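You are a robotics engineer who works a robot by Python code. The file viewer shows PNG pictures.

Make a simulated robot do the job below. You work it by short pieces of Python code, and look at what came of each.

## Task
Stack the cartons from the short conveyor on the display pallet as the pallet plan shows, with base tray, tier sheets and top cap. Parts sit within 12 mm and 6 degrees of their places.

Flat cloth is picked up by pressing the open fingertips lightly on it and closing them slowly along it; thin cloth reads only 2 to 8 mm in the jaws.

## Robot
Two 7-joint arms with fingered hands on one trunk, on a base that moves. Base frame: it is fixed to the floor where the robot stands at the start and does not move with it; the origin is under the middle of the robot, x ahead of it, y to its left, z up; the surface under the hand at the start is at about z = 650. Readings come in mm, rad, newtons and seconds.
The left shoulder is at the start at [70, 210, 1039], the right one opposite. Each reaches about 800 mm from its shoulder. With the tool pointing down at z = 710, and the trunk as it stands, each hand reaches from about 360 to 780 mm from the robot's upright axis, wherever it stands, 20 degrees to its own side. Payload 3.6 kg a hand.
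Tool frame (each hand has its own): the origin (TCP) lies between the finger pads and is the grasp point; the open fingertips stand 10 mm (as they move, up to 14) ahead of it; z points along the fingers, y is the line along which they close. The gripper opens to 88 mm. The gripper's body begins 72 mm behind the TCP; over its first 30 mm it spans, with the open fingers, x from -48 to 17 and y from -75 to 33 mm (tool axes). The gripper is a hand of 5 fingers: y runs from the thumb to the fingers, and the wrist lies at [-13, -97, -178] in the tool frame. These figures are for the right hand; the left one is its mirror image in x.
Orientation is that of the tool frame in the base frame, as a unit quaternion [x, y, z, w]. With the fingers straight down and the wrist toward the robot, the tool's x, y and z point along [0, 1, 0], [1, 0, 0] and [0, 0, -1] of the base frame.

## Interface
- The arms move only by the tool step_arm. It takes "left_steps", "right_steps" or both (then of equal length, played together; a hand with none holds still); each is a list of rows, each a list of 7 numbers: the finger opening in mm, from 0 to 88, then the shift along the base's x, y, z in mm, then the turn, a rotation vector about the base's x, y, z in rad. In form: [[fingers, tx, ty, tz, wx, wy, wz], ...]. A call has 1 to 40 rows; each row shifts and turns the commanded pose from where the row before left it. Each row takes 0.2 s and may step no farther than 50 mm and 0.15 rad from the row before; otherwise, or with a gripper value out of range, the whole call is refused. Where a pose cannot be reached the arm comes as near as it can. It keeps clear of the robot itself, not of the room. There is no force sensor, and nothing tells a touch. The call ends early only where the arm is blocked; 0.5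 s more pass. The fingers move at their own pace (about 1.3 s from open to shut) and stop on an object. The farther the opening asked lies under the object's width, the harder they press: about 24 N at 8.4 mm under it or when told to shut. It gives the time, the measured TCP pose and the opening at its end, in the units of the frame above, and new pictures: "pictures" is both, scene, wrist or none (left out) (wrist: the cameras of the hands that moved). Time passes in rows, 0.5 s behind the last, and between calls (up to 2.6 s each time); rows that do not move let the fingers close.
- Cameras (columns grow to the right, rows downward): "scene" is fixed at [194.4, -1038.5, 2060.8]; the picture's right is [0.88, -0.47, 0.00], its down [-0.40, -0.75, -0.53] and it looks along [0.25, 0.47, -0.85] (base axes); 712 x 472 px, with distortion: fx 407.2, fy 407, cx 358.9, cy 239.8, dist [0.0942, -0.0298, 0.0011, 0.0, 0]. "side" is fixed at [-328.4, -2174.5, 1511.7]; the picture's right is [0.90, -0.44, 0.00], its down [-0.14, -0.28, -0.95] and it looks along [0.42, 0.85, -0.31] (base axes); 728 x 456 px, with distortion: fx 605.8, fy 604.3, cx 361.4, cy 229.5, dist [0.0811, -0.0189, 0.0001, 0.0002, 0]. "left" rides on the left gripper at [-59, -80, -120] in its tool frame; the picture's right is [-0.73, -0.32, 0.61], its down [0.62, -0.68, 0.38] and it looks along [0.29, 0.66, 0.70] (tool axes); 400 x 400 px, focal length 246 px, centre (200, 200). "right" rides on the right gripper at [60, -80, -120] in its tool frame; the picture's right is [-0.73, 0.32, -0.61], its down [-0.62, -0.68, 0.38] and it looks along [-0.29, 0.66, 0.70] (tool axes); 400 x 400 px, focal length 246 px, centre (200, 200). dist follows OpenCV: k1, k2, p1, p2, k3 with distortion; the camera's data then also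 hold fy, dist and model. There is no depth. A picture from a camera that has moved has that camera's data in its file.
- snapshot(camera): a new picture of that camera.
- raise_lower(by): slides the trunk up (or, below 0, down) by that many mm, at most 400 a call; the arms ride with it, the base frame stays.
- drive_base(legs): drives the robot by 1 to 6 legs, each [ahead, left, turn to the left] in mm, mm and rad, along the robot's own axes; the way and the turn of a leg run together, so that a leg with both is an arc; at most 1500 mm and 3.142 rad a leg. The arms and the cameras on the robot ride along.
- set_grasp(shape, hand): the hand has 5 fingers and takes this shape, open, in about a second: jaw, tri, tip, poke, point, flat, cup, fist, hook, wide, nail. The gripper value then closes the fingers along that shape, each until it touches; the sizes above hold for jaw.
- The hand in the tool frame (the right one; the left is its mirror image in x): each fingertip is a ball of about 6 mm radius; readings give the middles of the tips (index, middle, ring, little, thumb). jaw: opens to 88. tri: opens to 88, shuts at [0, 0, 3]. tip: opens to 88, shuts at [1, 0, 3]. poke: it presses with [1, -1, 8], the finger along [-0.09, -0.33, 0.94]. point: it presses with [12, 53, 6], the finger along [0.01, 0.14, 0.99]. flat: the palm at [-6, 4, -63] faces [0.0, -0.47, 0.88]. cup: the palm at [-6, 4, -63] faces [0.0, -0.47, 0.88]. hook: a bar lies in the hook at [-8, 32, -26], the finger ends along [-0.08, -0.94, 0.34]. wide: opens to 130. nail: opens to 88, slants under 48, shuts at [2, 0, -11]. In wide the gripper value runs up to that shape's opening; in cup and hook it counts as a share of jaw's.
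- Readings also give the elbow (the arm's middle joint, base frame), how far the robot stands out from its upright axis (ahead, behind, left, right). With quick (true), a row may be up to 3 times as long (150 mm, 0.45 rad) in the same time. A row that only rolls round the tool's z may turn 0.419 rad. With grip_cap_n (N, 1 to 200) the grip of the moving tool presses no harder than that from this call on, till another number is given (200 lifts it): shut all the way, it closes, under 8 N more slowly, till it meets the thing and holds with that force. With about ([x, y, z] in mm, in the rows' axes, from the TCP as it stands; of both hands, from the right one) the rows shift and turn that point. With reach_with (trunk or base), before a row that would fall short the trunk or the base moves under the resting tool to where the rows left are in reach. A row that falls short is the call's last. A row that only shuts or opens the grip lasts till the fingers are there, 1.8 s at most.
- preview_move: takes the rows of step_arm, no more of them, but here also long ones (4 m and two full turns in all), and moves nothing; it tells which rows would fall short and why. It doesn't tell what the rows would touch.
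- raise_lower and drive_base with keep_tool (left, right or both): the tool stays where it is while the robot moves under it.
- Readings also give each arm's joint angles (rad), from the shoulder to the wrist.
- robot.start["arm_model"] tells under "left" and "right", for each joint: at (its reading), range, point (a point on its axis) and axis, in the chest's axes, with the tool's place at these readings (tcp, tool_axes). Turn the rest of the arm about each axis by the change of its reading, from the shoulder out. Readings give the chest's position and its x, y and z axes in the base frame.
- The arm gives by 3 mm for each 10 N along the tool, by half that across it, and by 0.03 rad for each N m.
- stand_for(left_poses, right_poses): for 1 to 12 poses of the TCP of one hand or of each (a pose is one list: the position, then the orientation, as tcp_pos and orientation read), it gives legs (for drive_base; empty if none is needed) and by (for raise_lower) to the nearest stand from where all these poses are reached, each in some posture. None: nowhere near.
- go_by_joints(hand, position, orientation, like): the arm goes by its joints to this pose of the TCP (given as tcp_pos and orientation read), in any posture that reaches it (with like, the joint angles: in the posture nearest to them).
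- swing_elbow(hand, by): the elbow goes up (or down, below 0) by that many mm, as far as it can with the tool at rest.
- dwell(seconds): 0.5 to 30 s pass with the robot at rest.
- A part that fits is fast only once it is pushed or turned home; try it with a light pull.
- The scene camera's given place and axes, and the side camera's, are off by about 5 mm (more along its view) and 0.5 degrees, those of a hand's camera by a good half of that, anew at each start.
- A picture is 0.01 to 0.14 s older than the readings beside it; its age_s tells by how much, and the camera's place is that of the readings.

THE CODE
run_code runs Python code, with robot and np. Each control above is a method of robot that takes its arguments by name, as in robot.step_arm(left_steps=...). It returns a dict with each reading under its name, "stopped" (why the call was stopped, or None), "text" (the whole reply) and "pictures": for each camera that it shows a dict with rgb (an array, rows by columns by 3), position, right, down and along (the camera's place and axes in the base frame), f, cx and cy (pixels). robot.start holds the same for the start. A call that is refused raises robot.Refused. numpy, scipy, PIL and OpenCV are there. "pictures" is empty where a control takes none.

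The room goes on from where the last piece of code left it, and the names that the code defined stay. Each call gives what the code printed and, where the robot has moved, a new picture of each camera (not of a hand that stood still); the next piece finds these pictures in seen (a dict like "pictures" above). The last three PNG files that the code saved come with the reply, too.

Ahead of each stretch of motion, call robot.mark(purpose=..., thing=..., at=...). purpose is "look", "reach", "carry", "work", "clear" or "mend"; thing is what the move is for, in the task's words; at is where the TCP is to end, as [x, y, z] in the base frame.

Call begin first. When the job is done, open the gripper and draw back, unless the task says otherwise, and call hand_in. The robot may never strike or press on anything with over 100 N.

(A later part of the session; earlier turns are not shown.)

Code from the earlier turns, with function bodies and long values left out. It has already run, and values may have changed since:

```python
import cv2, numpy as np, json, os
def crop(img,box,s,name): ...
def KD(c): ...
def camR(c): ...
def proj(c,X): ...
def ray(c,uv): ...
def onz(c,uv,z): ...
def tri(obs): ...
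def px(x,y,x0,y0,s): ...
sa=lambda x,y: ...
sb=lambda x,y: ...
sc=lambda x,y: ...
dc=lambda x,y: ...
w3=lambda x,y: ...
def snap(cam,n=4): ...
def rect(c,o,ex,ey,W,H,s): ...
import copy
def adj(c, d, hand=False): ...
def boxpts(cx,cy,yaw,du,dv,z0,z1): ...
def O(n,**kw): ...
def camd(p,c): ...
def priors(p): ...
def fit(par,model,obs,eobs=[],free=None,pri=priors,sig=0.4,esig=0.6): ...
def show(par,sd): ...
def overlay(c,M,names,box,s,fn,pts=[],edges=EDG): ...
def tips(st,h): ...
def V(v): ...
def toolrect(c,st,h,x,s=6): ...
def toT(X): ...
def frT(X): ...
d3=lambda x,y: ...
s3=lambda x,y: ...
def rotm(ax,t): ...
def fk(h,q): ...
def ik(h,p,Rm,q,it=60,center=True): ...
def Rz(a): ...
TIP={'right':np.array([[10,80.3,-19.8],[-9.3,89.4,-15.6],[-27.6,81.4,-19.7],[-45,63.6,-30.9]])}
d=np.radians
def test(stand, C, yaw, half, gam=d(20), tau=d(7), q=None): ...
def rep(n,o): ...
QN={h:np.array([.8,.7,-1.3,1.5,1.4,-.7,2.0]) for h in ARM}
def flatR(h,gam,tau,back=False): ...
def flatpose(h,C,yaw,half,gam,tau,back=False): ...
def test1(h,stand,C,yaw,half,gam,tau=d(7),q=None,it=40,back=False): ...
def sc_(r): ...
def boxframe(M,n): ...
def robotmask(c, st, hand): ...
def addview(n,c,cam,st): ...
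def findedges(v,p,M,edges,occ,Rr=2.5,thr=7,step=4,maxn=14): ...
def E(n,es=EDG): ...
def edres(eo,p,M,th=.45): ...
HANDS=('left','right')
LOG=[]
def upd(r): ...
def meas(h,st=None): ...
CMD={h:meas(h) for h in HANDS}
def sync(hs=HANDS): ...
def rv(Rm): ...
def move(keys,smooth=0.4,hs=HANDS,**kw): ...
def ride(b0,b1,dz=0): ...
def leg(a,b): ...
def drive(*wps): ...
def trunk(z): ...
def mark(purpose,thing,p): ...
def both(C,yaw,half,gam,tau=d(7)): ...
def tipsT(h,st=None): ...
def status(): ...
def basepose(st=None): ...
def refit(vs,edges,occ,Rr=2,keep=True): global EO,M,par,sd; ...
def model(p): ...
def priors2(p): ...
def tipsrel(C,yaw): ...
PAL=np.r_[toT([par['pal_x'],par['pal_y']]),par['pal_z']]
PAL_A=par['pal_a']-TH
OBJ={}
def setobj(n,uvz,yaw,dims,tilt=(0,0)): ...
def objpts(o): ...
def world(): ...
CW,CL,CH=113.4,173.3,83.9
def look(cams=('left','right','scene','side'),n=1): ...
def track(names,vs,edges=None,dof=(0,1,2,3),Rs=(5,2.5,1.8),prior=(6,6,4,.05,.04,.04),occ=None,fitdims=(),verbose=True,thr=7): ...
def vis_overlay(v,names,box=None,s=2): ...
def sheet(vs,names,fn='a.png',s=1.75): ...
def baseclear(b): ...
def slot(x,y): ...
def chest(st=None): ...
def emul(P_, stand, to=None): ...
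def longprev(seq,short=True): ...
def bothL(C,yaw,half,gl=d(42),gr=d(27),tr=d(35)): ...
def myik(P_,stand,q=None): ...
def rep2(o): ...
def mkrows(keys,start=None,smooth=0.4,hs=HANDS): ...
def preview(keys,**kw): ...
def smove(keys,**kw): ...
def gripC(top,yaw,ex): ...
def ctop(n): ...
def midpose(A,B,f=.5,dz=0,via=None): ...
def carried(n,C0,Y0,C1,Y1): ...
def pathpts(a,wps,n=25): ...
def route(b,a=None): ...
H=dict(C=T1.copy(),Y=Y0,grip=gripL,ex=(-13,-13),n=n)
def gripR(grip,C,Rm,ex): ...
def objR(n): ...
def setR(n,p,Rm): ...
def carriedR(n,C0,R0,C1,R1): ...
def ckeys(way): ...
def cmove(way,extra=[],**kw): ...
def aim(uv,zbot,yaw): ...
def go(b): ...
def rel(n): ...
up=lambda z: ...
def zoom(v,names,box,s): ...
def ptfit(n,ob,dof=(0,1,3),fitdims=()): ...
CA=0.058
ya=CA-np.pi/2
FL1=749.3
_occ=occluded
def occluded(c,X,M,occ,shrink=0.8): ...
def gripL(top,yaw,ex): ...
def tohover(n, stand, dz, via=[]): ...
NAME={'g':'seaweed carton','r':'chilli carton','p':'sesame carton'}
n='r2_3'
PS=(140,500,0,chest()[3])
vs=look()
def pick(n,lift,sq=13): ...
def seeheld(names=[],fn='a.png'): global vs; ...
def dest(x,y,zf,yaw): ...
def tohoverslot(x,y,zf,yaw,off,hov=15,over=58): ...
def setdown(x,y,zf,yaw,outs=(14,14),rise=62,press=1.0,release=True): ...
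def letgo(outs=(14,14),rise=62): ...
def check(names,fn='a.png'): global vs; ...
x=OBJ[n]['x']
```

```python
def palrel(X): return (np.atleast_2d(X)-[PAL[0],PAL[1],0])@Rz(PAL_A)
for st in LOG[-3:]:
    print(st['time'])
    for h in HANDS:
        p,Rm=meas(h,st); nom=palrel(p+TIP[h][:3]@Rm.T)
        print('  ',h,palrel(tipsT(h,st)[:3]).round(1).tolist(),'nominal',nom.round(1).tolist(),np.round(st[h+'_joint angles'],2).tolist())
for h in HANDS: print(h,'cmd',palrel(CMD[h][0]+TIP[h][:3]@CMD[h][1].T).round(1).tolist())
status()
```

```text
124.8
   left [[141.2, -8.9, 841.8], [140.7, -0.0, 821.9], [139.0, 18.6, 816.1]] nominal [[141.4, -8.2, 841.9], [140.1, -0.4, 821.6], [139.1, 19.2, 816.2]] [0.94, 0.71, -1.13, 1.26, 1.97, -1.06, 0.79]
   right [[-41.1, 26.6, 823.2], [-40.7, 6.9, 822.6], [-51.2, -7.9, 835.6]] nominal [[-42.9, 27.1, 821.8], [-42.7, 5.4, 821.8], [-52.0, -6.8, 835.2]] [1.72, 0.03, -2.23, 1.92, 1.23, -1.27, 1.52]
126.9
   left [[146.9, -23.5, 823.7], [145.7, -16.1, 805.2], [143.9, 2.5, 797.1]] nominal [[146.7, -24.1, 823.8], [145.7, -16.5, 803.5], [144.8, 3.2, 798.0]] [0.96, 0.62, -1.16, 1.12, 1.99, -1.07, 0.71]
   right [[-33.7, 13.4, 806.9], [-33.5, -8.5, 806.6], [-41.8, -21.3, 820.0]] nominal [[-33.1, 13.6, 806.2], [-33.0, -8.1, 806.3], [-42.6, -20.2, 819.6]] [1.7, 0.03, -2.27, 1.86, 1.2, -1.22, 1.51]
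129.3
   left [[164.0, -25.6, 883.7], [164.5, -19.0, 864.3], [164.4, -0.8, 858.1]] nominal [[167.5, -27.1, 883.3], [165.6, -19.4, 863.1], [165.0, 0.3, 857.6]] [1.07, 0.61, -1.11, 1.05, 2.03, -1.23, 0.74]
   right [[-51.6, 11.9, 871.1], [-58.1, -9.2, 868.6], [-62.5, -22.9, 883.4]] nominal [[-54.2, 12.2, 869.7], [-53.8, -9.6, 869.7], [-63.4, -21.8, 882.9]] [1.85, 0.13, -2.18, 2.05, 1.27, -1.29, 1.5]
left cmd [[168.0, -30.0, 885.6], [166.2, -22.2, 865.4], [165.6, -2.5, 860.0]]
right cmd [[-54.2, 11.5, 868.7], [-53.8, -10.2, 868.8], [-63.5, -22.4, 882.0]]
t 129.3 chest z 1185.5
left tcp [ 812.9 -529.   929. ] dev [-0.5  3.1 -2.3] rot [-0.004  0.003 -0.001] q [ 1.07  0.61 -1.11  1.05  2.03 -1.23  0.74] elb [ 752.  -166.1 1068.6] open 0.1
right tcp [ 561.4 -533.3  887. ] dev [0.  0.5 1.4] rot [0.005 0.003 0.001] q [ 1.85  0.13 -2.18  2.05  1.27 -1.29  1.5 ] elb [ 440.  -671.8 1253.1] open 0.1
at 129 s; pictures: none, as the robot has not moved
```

```python
sync()
def palw(x,y,z): return np.array([PAL[0],PAL[1],0])+Rz(PAL_A)@[x,y,z]
Rr_=CMD['right'][1]
def ringat(x,y,z): return {'right':(palw(x,y,z)-Rr_@TIP['right'][2],Rr_)}
mark('mend','chilli carton',ringat(-10,63.5,824)['right'][0])
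smove([(ringat(-22,70,868),150),(ringat(-10,82,845),110),(ringat(-10,78,824),70),(ringat(-10,63.8,824),22),(ringat(-10,63.8,824),22)],hs=('right',))
print(palrel(tipsT('right')).round(1).tolist()); check([n,'g2_3'])
```

```text
rows 12 every row is in reach
[[0.7, 101.6, 812.6], [-4.8, 80.0, 810.5], [-7.7, 69.0, 824.8], [-21.1, 59.3, 848.9], [-11.7, 139.5, 832.5]]
r2_3 [ 752.9 -552.3  749.3] yaw -1.547 tilt 0.000 0.000 moved [ 0.3 -3.1  0. ] sd [0.3  0.24 0.  ] edges {'left': 4, 'right': 7, 'scene': 5, 'side': 6} 
g2_3 [ 758.5 -672.   750. ] yaw -1.501 tilt 0.000 0.000 moved [-0.  0.  0.] sd [0.23 0.3  0.  ] edges {'left': 6, 'right': 2, 'scene': 6, 'side': 8} 
r2_3 (array([56.9,  2.2]), -1.8)
g2_3 (array([  55.8, -117.7]), 0.8)
at 132 s; pictures: scene, right, side, a.png
```

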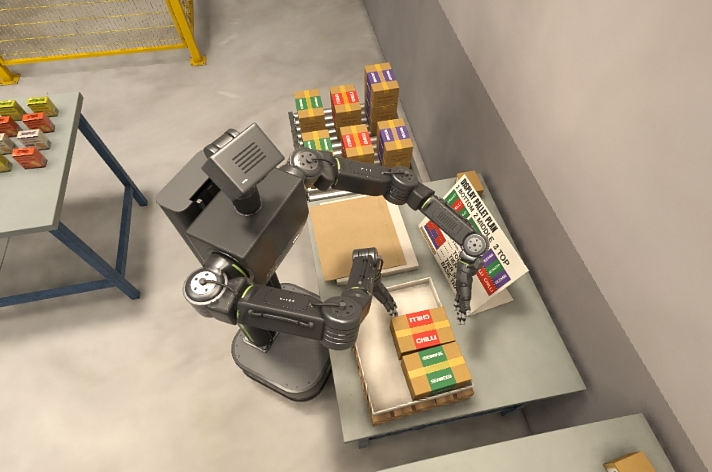

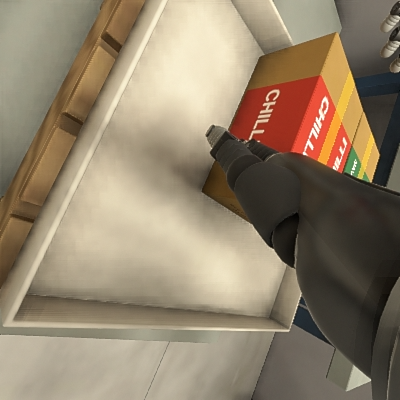

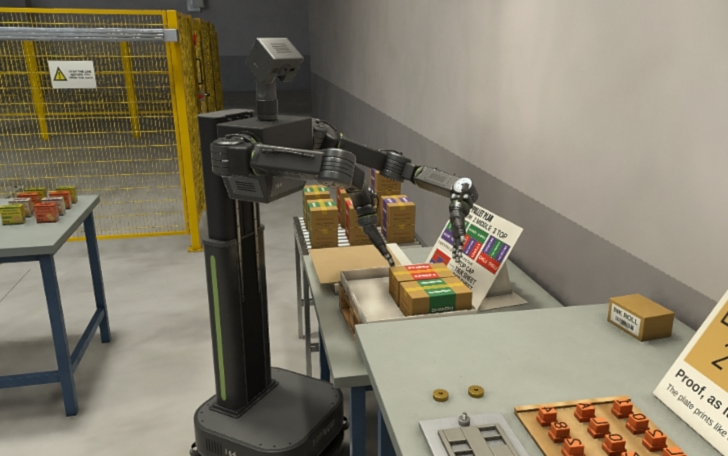

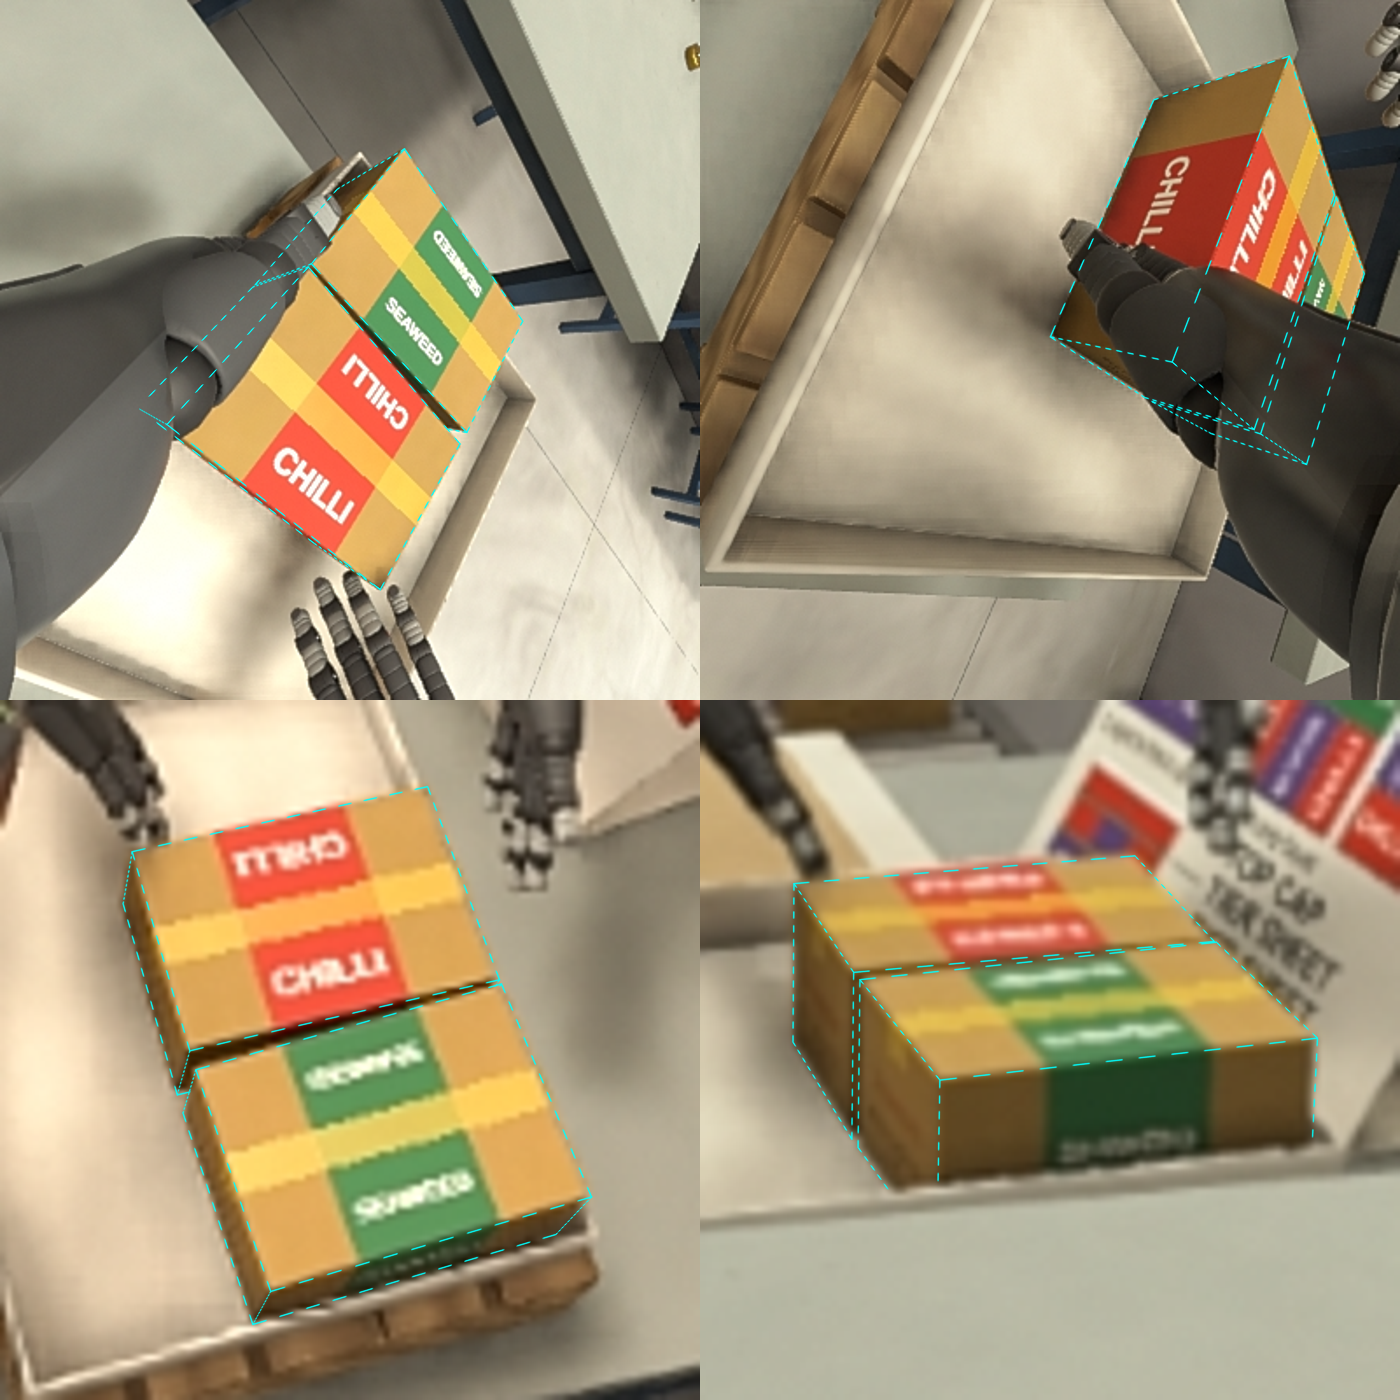

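```python
def hoverpose(n,stand,dz,grip):
    b=chest(); Q=Rz(b[2]-stand[2]); C=Q@(ctop(n)+up(dz)-[stand[0],stand[1],stand[3]])+[b[0],b[1],b[3]]
    return C,Q
n='g1_2'; PS=(60,210,0,chest()[3]); C,Q=hoverpose(n,PS,90,gripL)
hov=gripR(gripL,C,Q,18)
mark('reach',NAME[n[0]],gripL(ctop(n),0,0)['right'][0])
k1=ringat(-16,80,872); k1['left']=(CMD['left'][0]+up(12),CMD['left'][1])
smove([(ringat(-10,61.5,824),20),(ringat(-10,72,828),60),(k1,140),(midpose(k1,hov,.5,10),200),(hov,200)])
H.update(C=C,R=Q,ex=np.array([18.,18.]),n=None)
go(PS)
vs=look(); track([n],vs); track(['r2_3'],vs[2:],dof=(0,1,3),Rs=(3,2)); print(rel('r2_3'))
dest(61,121,FL1,ya)
pick(n,[(-5,-10,50),(-20,-40,125)],sq=10); seeheld(); go((290,-185,d(-40))); seeheld()
```

```text
rows 12 every row is in reach
route [[210.0, -160.0, -0.17], [60.0, 210.0, 0.0]] t 135.5
base [ 64.251 205.849  -0.015] t 139.8
g1_2 [551.3 297.3 736.4] yaw -0.002 tilt 0.000 0.000 moved [-0.4 -1.8  0.6] sd [0.27 0.42 0.45 0.  ] edges {'left': 5, 'right': 8, 'scene': 6, 'side': 7} 
r2_3 [ 751.9 -552.8  749.3] yaw -1.540 tilt 0.000 0.000 moved [-1.  -0.5  0. ] sd [0.39 0.68 0.01] edges {'scene': 6, 'side': 6} 
(array([55.9,  1.8]), -1.4)
rows 8 every row is in reach
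rows 8 every row is in reach
g1_2 [530.4 258.2 859.5] yaw 0.011 tilt 0.014 0.019 moved [-0.9  0.8 -1.9] sd [0.44 0.48 0.43 0.01 0.   0.  ] edges {'left': 5, 'right': 6, 'scene': 3, 'side': 3} 
 in clamp [ 0.7 -0.3 -1.9] [0.014 0.019 0.013] devs [[1.8, 3.4, -2.5], [3.0, -5.9, -4.4]]
route [[150.0, -40.0, -0.36], [290.0, -185.0, -0.7]] t 144.6
base [ 290.289 -186.485   -0.705] t 162.3
g1_2 [ 683.8 -443.4  859.6] yaw -0.688 tilt 0.001 -0.019 moved [-0.3 -1.1  0.2] sd [0.36 0.42 0.37 0.   0.01 0.  ] edges {'left': 5, 'right': 6, 'scene': 5, 'side': 6} 
 in clamp [-1.6 -1.3 -1.7] [ 0.013 -0.014  0.004] devs [[-0.0, 2.6, -2.7], [0.9, -7.4, -4.2]]
at 163 s; pictures: scene, right, left, side, a.png
```

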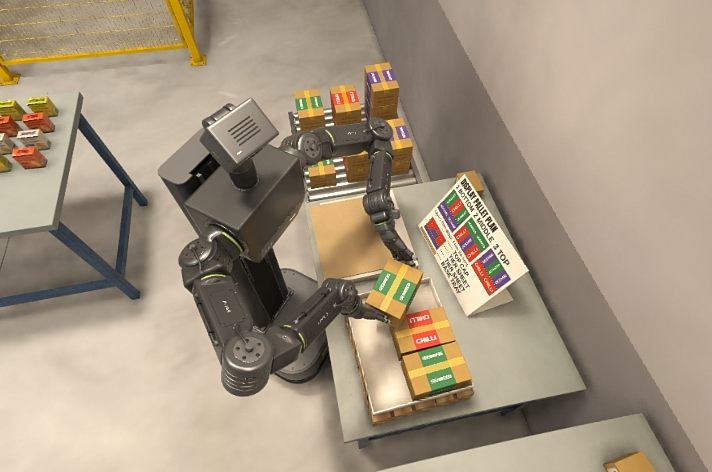

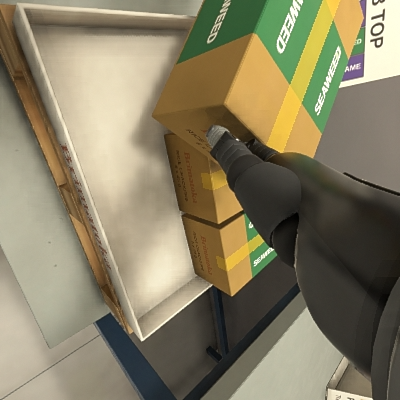

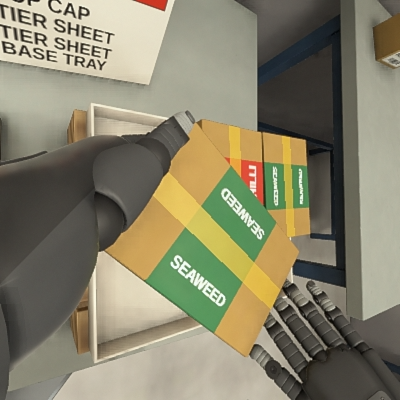

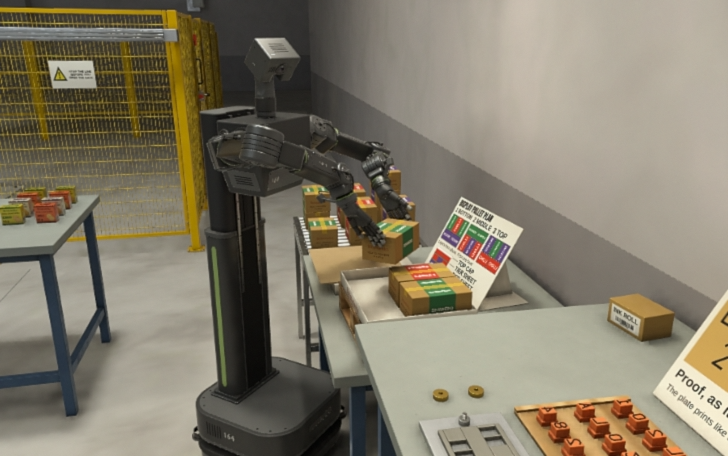

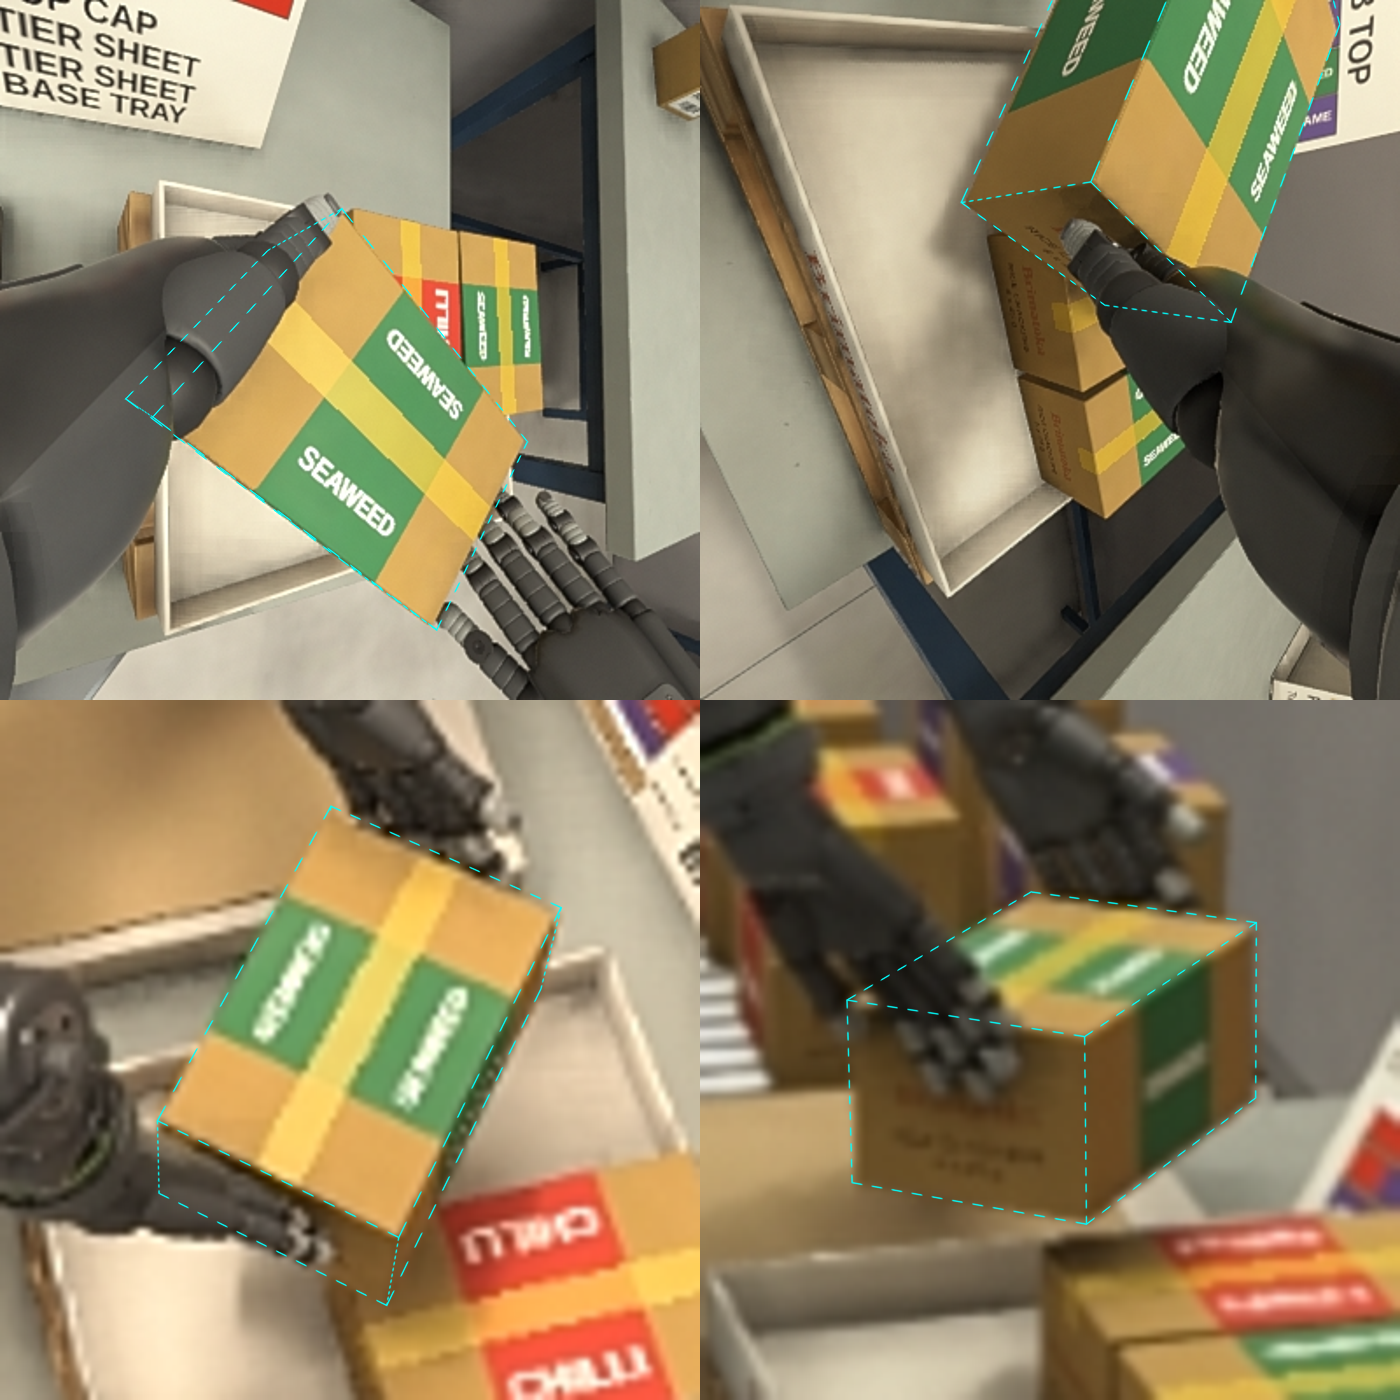

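```python
w175=lambda x,y:px(x,y,0,0,1.75)
sv=copy.deepcopy(OBJ['tray'])
ptfit('tray',[(vs[0],'flt',w175(159,181)),(vs[0],'nlt',w175(164,635)),(vs[1],'nlt',w175(28,5)),(vs[1],'nrt',w175(250,597))]); OBJ['tray']=sv
Cq,Rq=aim(slot(58,121+13),FL1+48,ya-.008)
cmove([(np.r_[Cq[:2],H['C'][2]-4],Rq,170),(Cq,Rq,100)]); seeheld(['r2_3'])
Mw=world(); print('tray corners',palrel([toT(Mw['tray.'+k]) for k in('nlt','flt')]).round(1).tolist()); print('M',palrel([toT(Mw['r2_3.'+k]) for k in('nlt','nrt')]).round(1).tolist())
```

```text
tray [ 696.882 -556.181  744.8      0.056    0.       0.   ] [310. 370.  40.] [ 0.2 -0.3  2.6  0.1 -0.2 -0.4 -0.4 -0.9]
rows 11 every row is in reach
g1_2 [ 748.3 -421.8  796.4] yaw -1.523 tilt -0.013 0.013 moved [ 2.7 -2.1 -0.9] sd [0.48 0.28 0.41 0.   0.   0.01] edges {'left': 5, 'right': 6, 'scene': 7, 'side': 6} 
r2_3 [ 752.4 -553.3  749.3] yaw -1.532 tilt 0.000 0.000 moved [ 0.5 -0.6  0. ] sd [0.25 0.46 0.01] edges {'left': 5, 'right': 3, 'scene': 6, 'side': 7} 
 in clamp [-0.4  2.5 -2.6] [-0.001 -0.026  0.002] devs [[2.7, 5.5, -3.3], [3.2, -6.9, -5.2]]
tray corners [[-156.7, 186.0, 784.8], [153.3, 186.9, 784.8]]
M [[143.9, 56.3, 833.2], [-29.3, 59.4, 833.2]]
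at 165 s; pictures: scene, right, left, side, a.png
```

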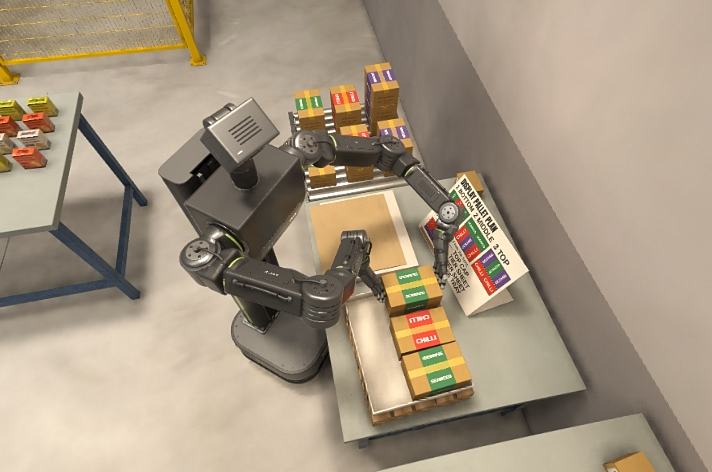

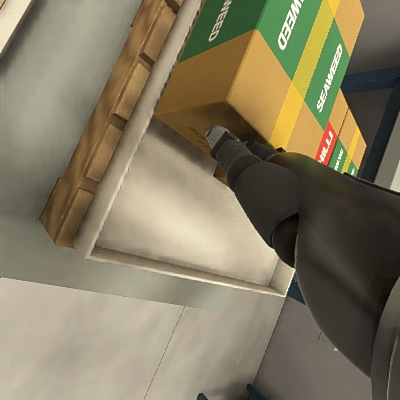

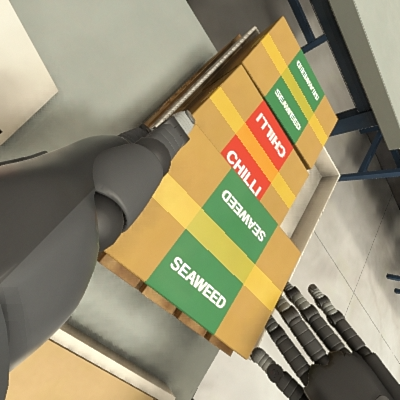

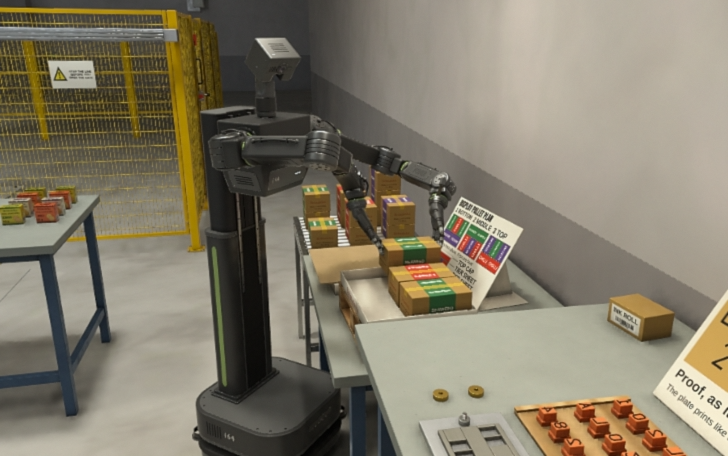

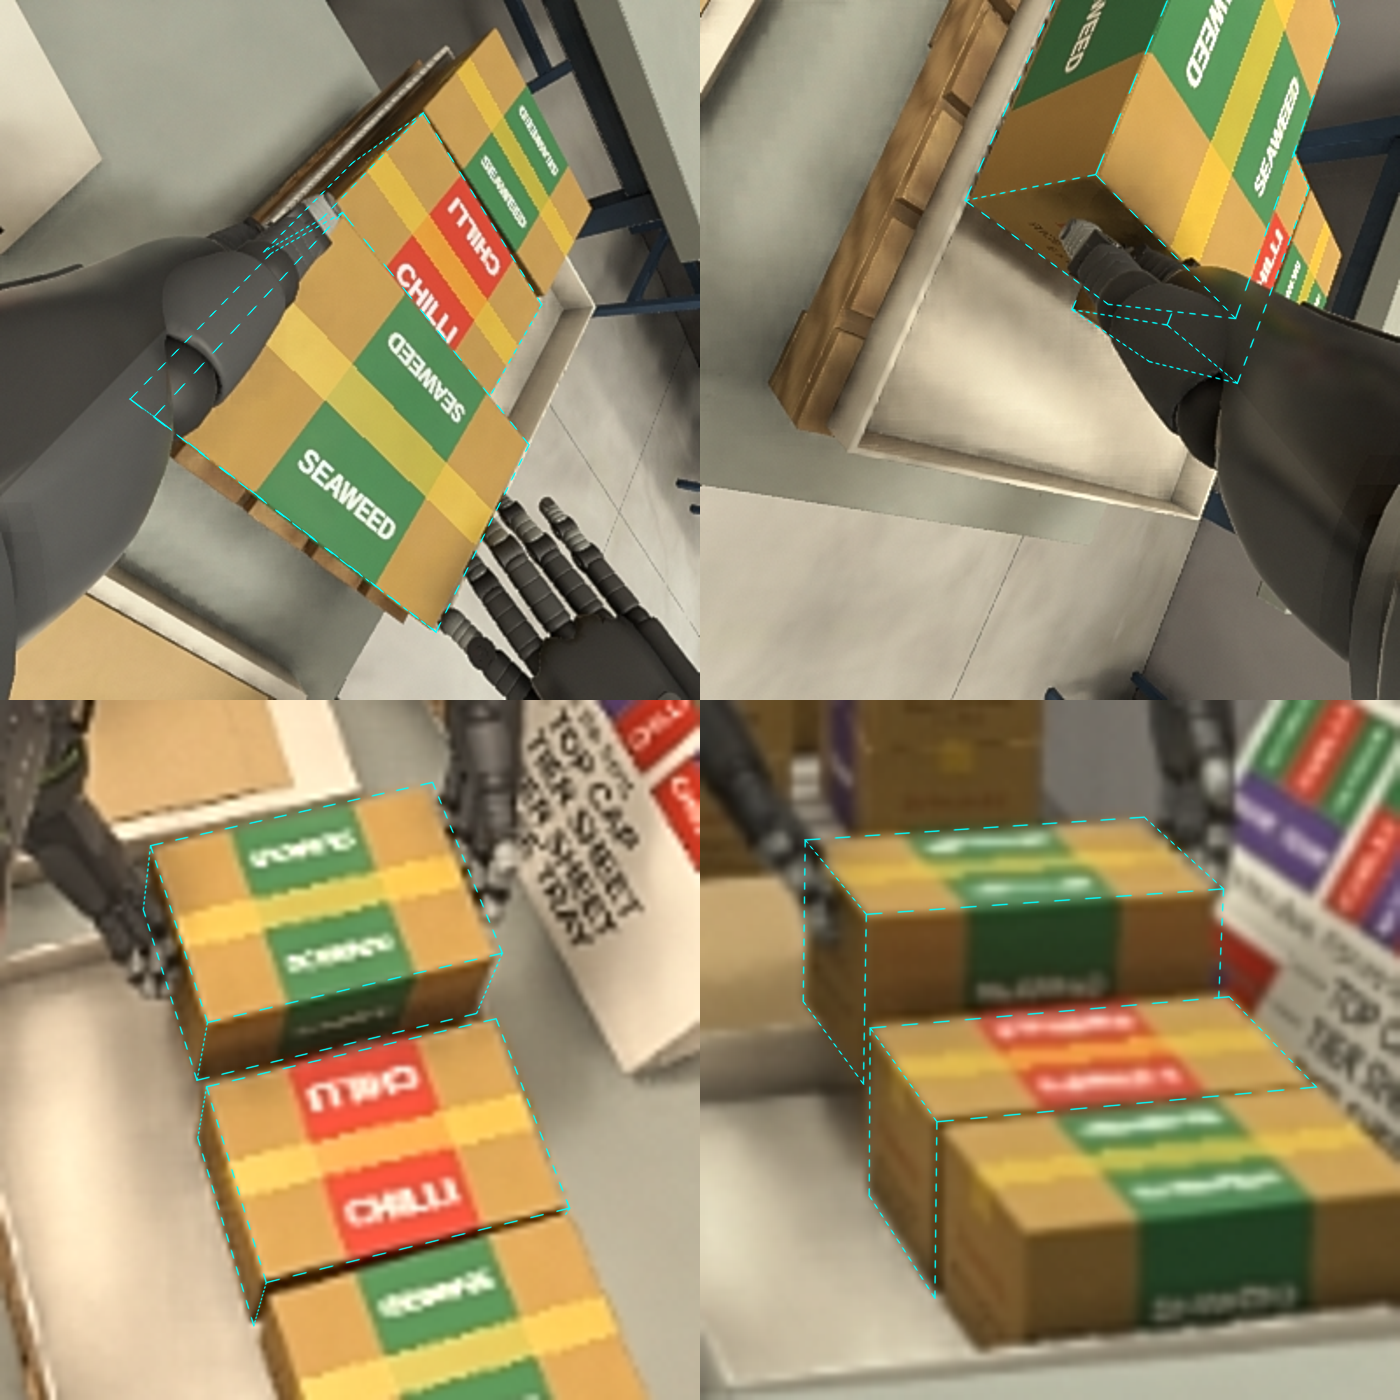

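```python
def setdown(x,y,zf,yaw,press=3.0,align=9):
    n=H['n']; o=OBJ[n]['x']; Q=Rz(yaw-o[3]); Cq=np.r_[slot(x,y),zf]+Q@(H['C']-o[:3]); Rq=Q@H['R']; hz=o[2]-zf
    dl=(H['R'].T@(o[:3]+objR(n)@[0,0,CH-30]-H['C']))[1]
    way=[(Cq+up(min(hz,align)),Rq,30)]
    if align>20: way+=[(Cq+up(align-8),Rq,35),(Cq+up(6),Rq,60)]
    cmove(way+[(Cq-up(press),Rq,28)]); OBJ[n]['x'][[2,4,5]]=zf,0,0
    H['n']=None; H['dl']=dl*.7; H['last']=n
def letgo(outs=(14,14),rise=62):
    n=H['last']; Cq,Rq,dl=H['C'].copy(),H['R'],H['dl']
    mark('clear',NAME[n[0]],gripR(H['grip'],Cq+up(rise),Rq,18)['right'][0])
    cmove([(Cq,Rq,12,(dl-1,-dl-1)),(Cq+up(1),Rq,18,(dl+min(6,outs[0]),-dl+min(6,outs[1]))),(Cq+up(16),Rq,70,(dl+outs[0],-dl+outs[1])),(Cq+up(rise),Rq,140,(dl+outs[0]+3,-dl+outs[1]+3))])
setdown(60.8,120.4,FL1,ya-.006,align=45); letgo(); check([n,'r2_3','g2_3'])
```

```text
rows 10 every row is in reach
rows 12 every row is in reach
g1_2 [ 750.5 -432.7  749.3] yaw -1.527 tilt 0.000 0.000 moved [1.2 0.3 0. ] sd [0.3  0.24 0.  ] edges {'left': 5, 'right': 6, 'scene': 4, 'side': 6} 
r2_3 [ 751.7 -553.9  749.3] yaw -1.540 tilt 0.000 0.000 moved [-0.7 -0.6  0. ] sd [0.25 0.34 0.01] edges {'left': 5, 'right': 5, 'scene': 5, 'side': 7} 
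g2_3 [ 758.5 -671.6  750. ] yaw -1.492 tilt 0.000 0.000 moved [-0.   0.4  0. ] sd [0.2  0.44 0.  ] edges {'left': 7, 'right': 1, 'scene': 6, 'side': 8} 
g1_2 (array([ 61.2, 121.7]), -0.7)
r2_3 (array([55.6,  0.6]), -1.5)
g2_3 (array([  55.7, -117.3]), 1.3)
at 171 s; pictures: scene, right, left, side, a.png
```

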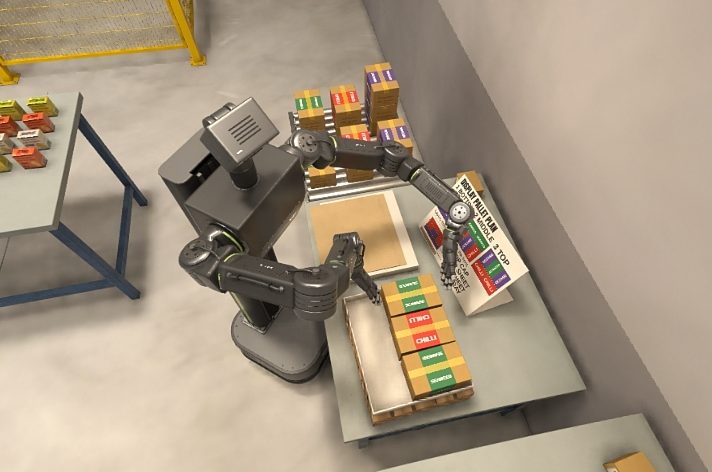

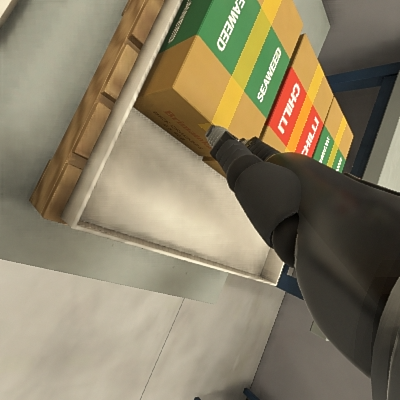

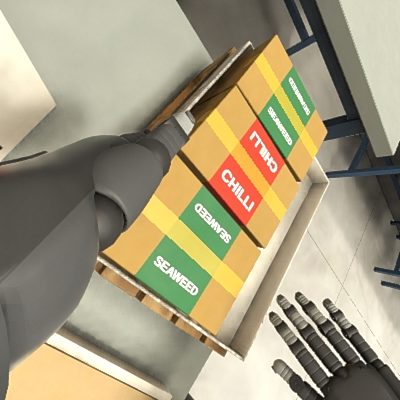

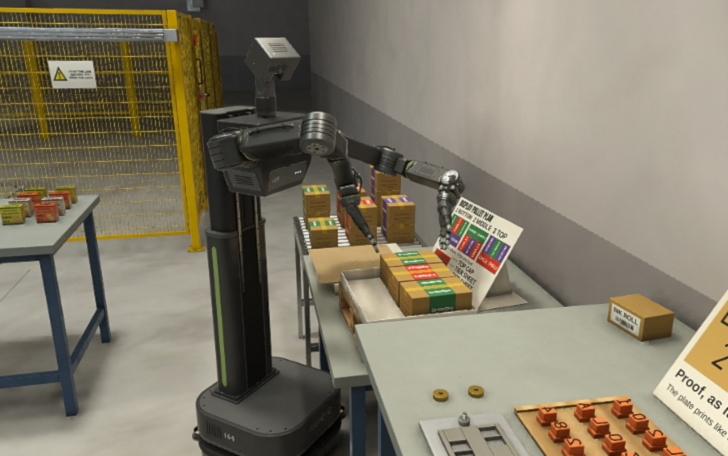

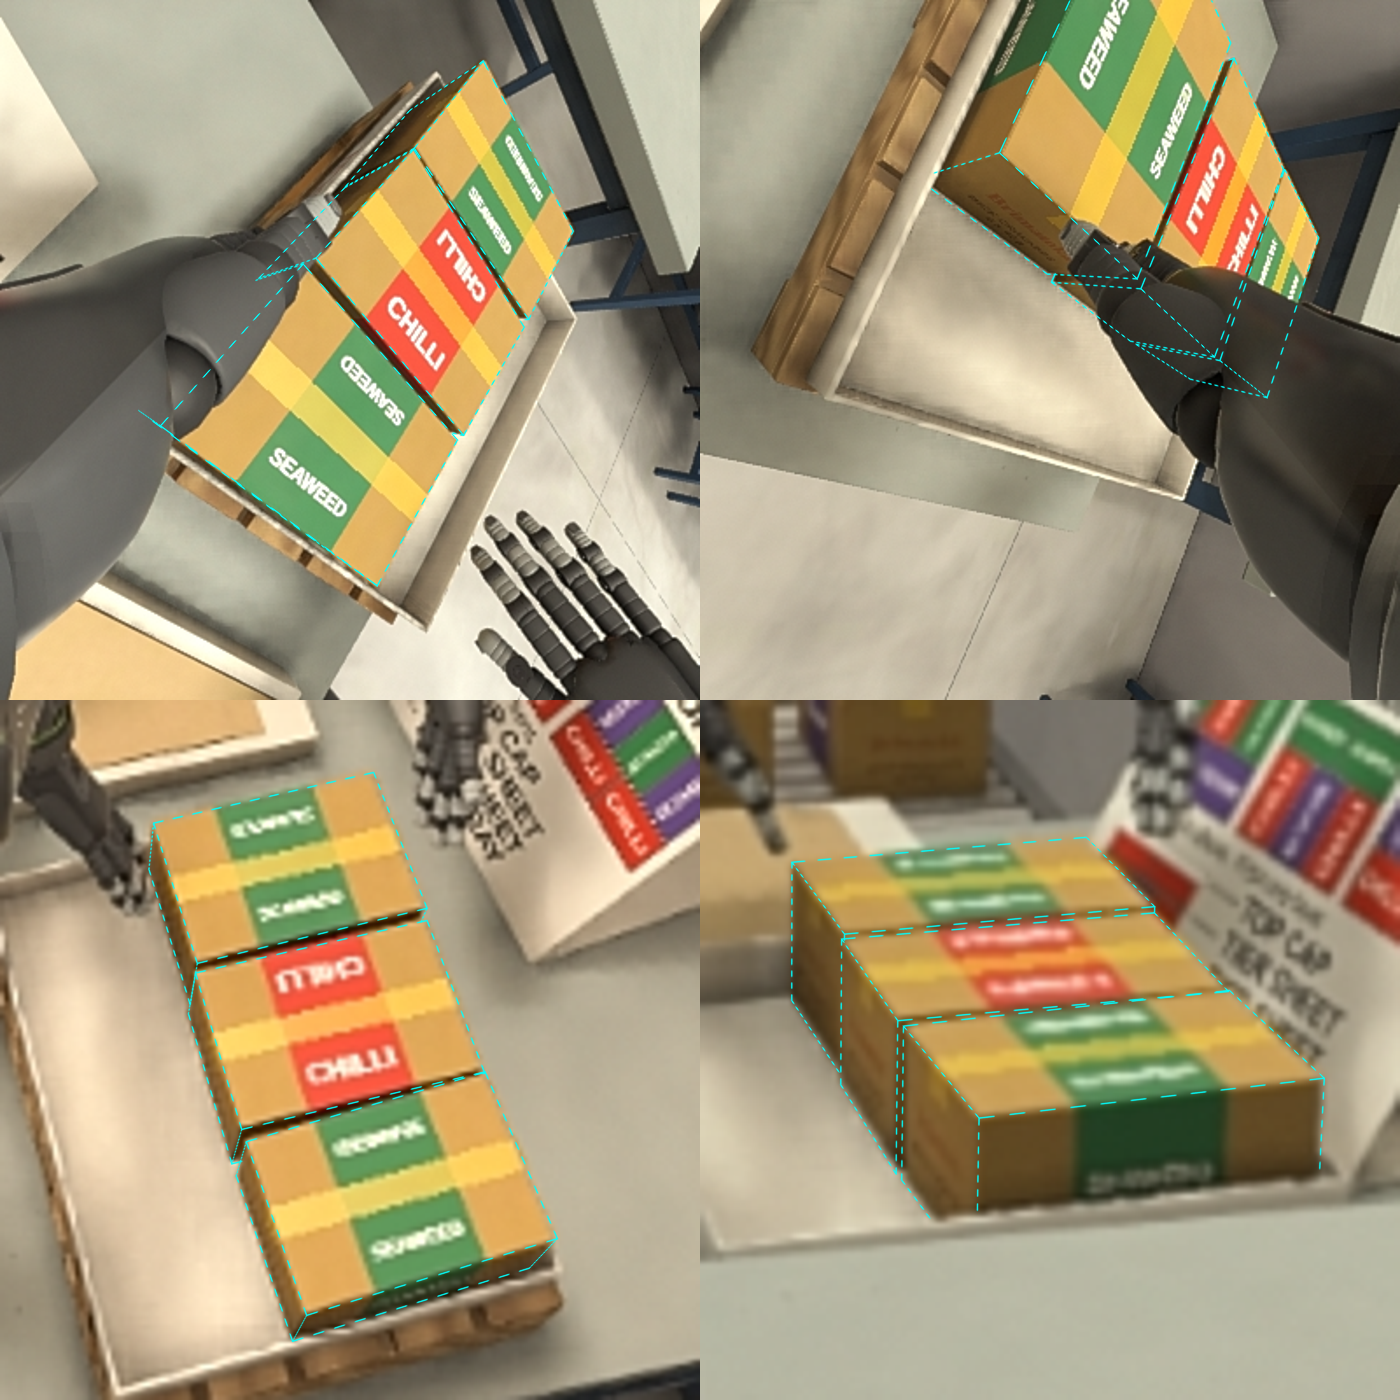

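```python
def gripC(top,yaw,ex):
    ex=ex if np.ndim(ex) else (ex,ex); top=np.array(top,float)
    return {h:flatpose(h,top+Rz(yaw)@[3,0,-21],yaw,CL/2+ex[i],d(42),d(7)) for i,h in enumerate(HANDS)}
for h,v in gripC([0,0,0],0,0).items(): print(h,(v[0]+TIP[h]@v[1].T).round(1).tolist())
n='p2_3'; PS=(180,530,0,chest()[3])
for stand,top,yw in ((PS,ctop(n),0),(PS,ctop(n)+[0,0,80],0),(PS,ctop(n)+[-180,-20,50],0),((110,-560,d(-5),1185),np.r_[slot(-91,-92),834],CA),((110,-560,d(-5),1185),np.r_[slot(-91,-92),950],CA),((110,-390,d(-5),1185),np.r_[slot(-91,95),834],CA)):
    rep2(myik(gripC(top,yw,-10),stand,QN))
def switchhover(n,stand,dz,grip,via,liftmid=25):
    C,Q=hoverpose(n,stand,dz,grip); hov=gripR(grip,C,Q,18)
    mark('reach',NAME[n[0]],grip(ctop(n),0,0)['right'][0])
    smove([(midpose(CMD,hov,.5,liftmid,via={'right':via}),230),(hov,230)]); H.update(C=C,R=Q,ex=np.array([18.,18.]),n=None,grip=grip)
switchhover(n,PS,70,gripC,-1); go(PS)
vs=look(); track([n],vs); sheet(vs,[n]); status()
```

```text
left [[26.9, 95.4, 4.8], [19.3, 93.5, -15.5], [-0.3, 92.6, -21.0], [-27.3, 94.6, -17.3]]
right [[26.9, -95.4, 4.8], [19.3, -93.5, -15.5], [-0.3, -92.6, -21.0], [-27.3, -94.6, -17.3]]
l err 0.0 mg 0.69(j6) q [ 1.02  0.54 -1.08  1.34  1.11 -0.73  2.09] elb [ 310.  348. -133.] wr [ 556.  189. -129.] | r err 0.0 mg 0.64(j6) q [ 0.99  0.4  -1.03  1.3   0.95 -0.78  2.18] elb [ 321. -306. -146.] wr [ 556. -132. -129.]
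l err 0.0 mg 0.59(j6) q [ 1.2   0.6  -1.14  1.42  1.19 -0.83  2.19] elb [322. 362. -86.] wr [556. 189. -49.] | r err 0.0 mg 0.54(j6) q [ 1.18  0.46 -1.11  1.39  1.05 -0.87  2.29] elb [ 338. -322.  -95.] wr [ 556. -132.  -49.]
l err 0.0 mg 0.30(j4) q [ 0.71  0.78 -0.87  2.21  0.71 -1.09  2.61] elb [ 235.  411. -165.] wr [376. 169. -79.] | r err 0.0 mg 0.29(j6) q [ 0.73  0.73 -0.89  2.2   0.68 -1.12  2.64] elb [ 244. -397. -170.] wr [ 376. -152.  -79.]
l err 0.0 mg 0.29(j6) q [ 0.12  0.22 -0.61  2.06  0.13 -1.12  2.31] elb [ 128.  263. -298.] wr [ 340.   88. -198.] | r err 0.0 mg 0.53(j4) q [ 0.46  0.89 -0.87  1.98  0.89 -0.66  2.16] elb [ 178. -434. -180.] wr [ 387. -229. -198.]
l err 0.0 mg 0.03(j6) q [ 0.68  0.51 -0.95  2.25  0.37 -1.38  2.83] elb [ 257.  339. -207.] wr [340.  88. -82.] | r err 0.0 mg 0.34(j4) q [ 0.79  1.02 -0.95  2.17  1.04 -0.82  2.36] elb [ 208. -459. -114.] wr [ 387. -229.  -82.]
l err 0.0 mg 0.30(j6) q [ 0.07  0.27 -0.58  2.12  0.15 -1.12  2.31] elb [ 115.  277. -297.] wr [ 328.  103. -198.] | r err 0.0 mg 0.48(j4) q [ 0.39  0.84 -0.82  2.03  0.8  -0.72  2.2 ] elb [ 171. -424. -195.] wr [ 374. -214. -198.]
rows 18 every row is in reach
route [[180.0, -100.0, 0.0], [180.0, 530.0, 0.0]] t 176.0
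base [162.704 540.346   0.019] t 181.7
p2_3 [880.8 562.8 821. ] yaw 0.011 tilt 0.000 0.000 moved [ 0.9  4.1 -0.4] sd [0.22 0.44 0.41 0.  ] edges {'left': 5, 'right': 4, 'scene': 5, 'side': 5} 
t 181.7 chest z 1188.8
left tcp [ 838.2  642.7 1025.5] dev [ 1.3 -4.1 -0. ] rot [ 0.006  0.003 -0.004] q [ 1.24  0.68 -1.23  1.44  1.28 -0.75  2.15] elb [ 466.   924.4 1110.9] open 0.0
right tcp [ 843.8  517.2 1025. ] dev [ 4.4 -2.9 -0.5] rot [ 0.002  0.005 -0.006] q [ 1.6   0.57 -1.81  1.41  1.38 -0.47  2.46] elb [ 509.4  194.  1187.9] open 80.7
at 182 s; pictures: scene, right, left, side, a.png
```

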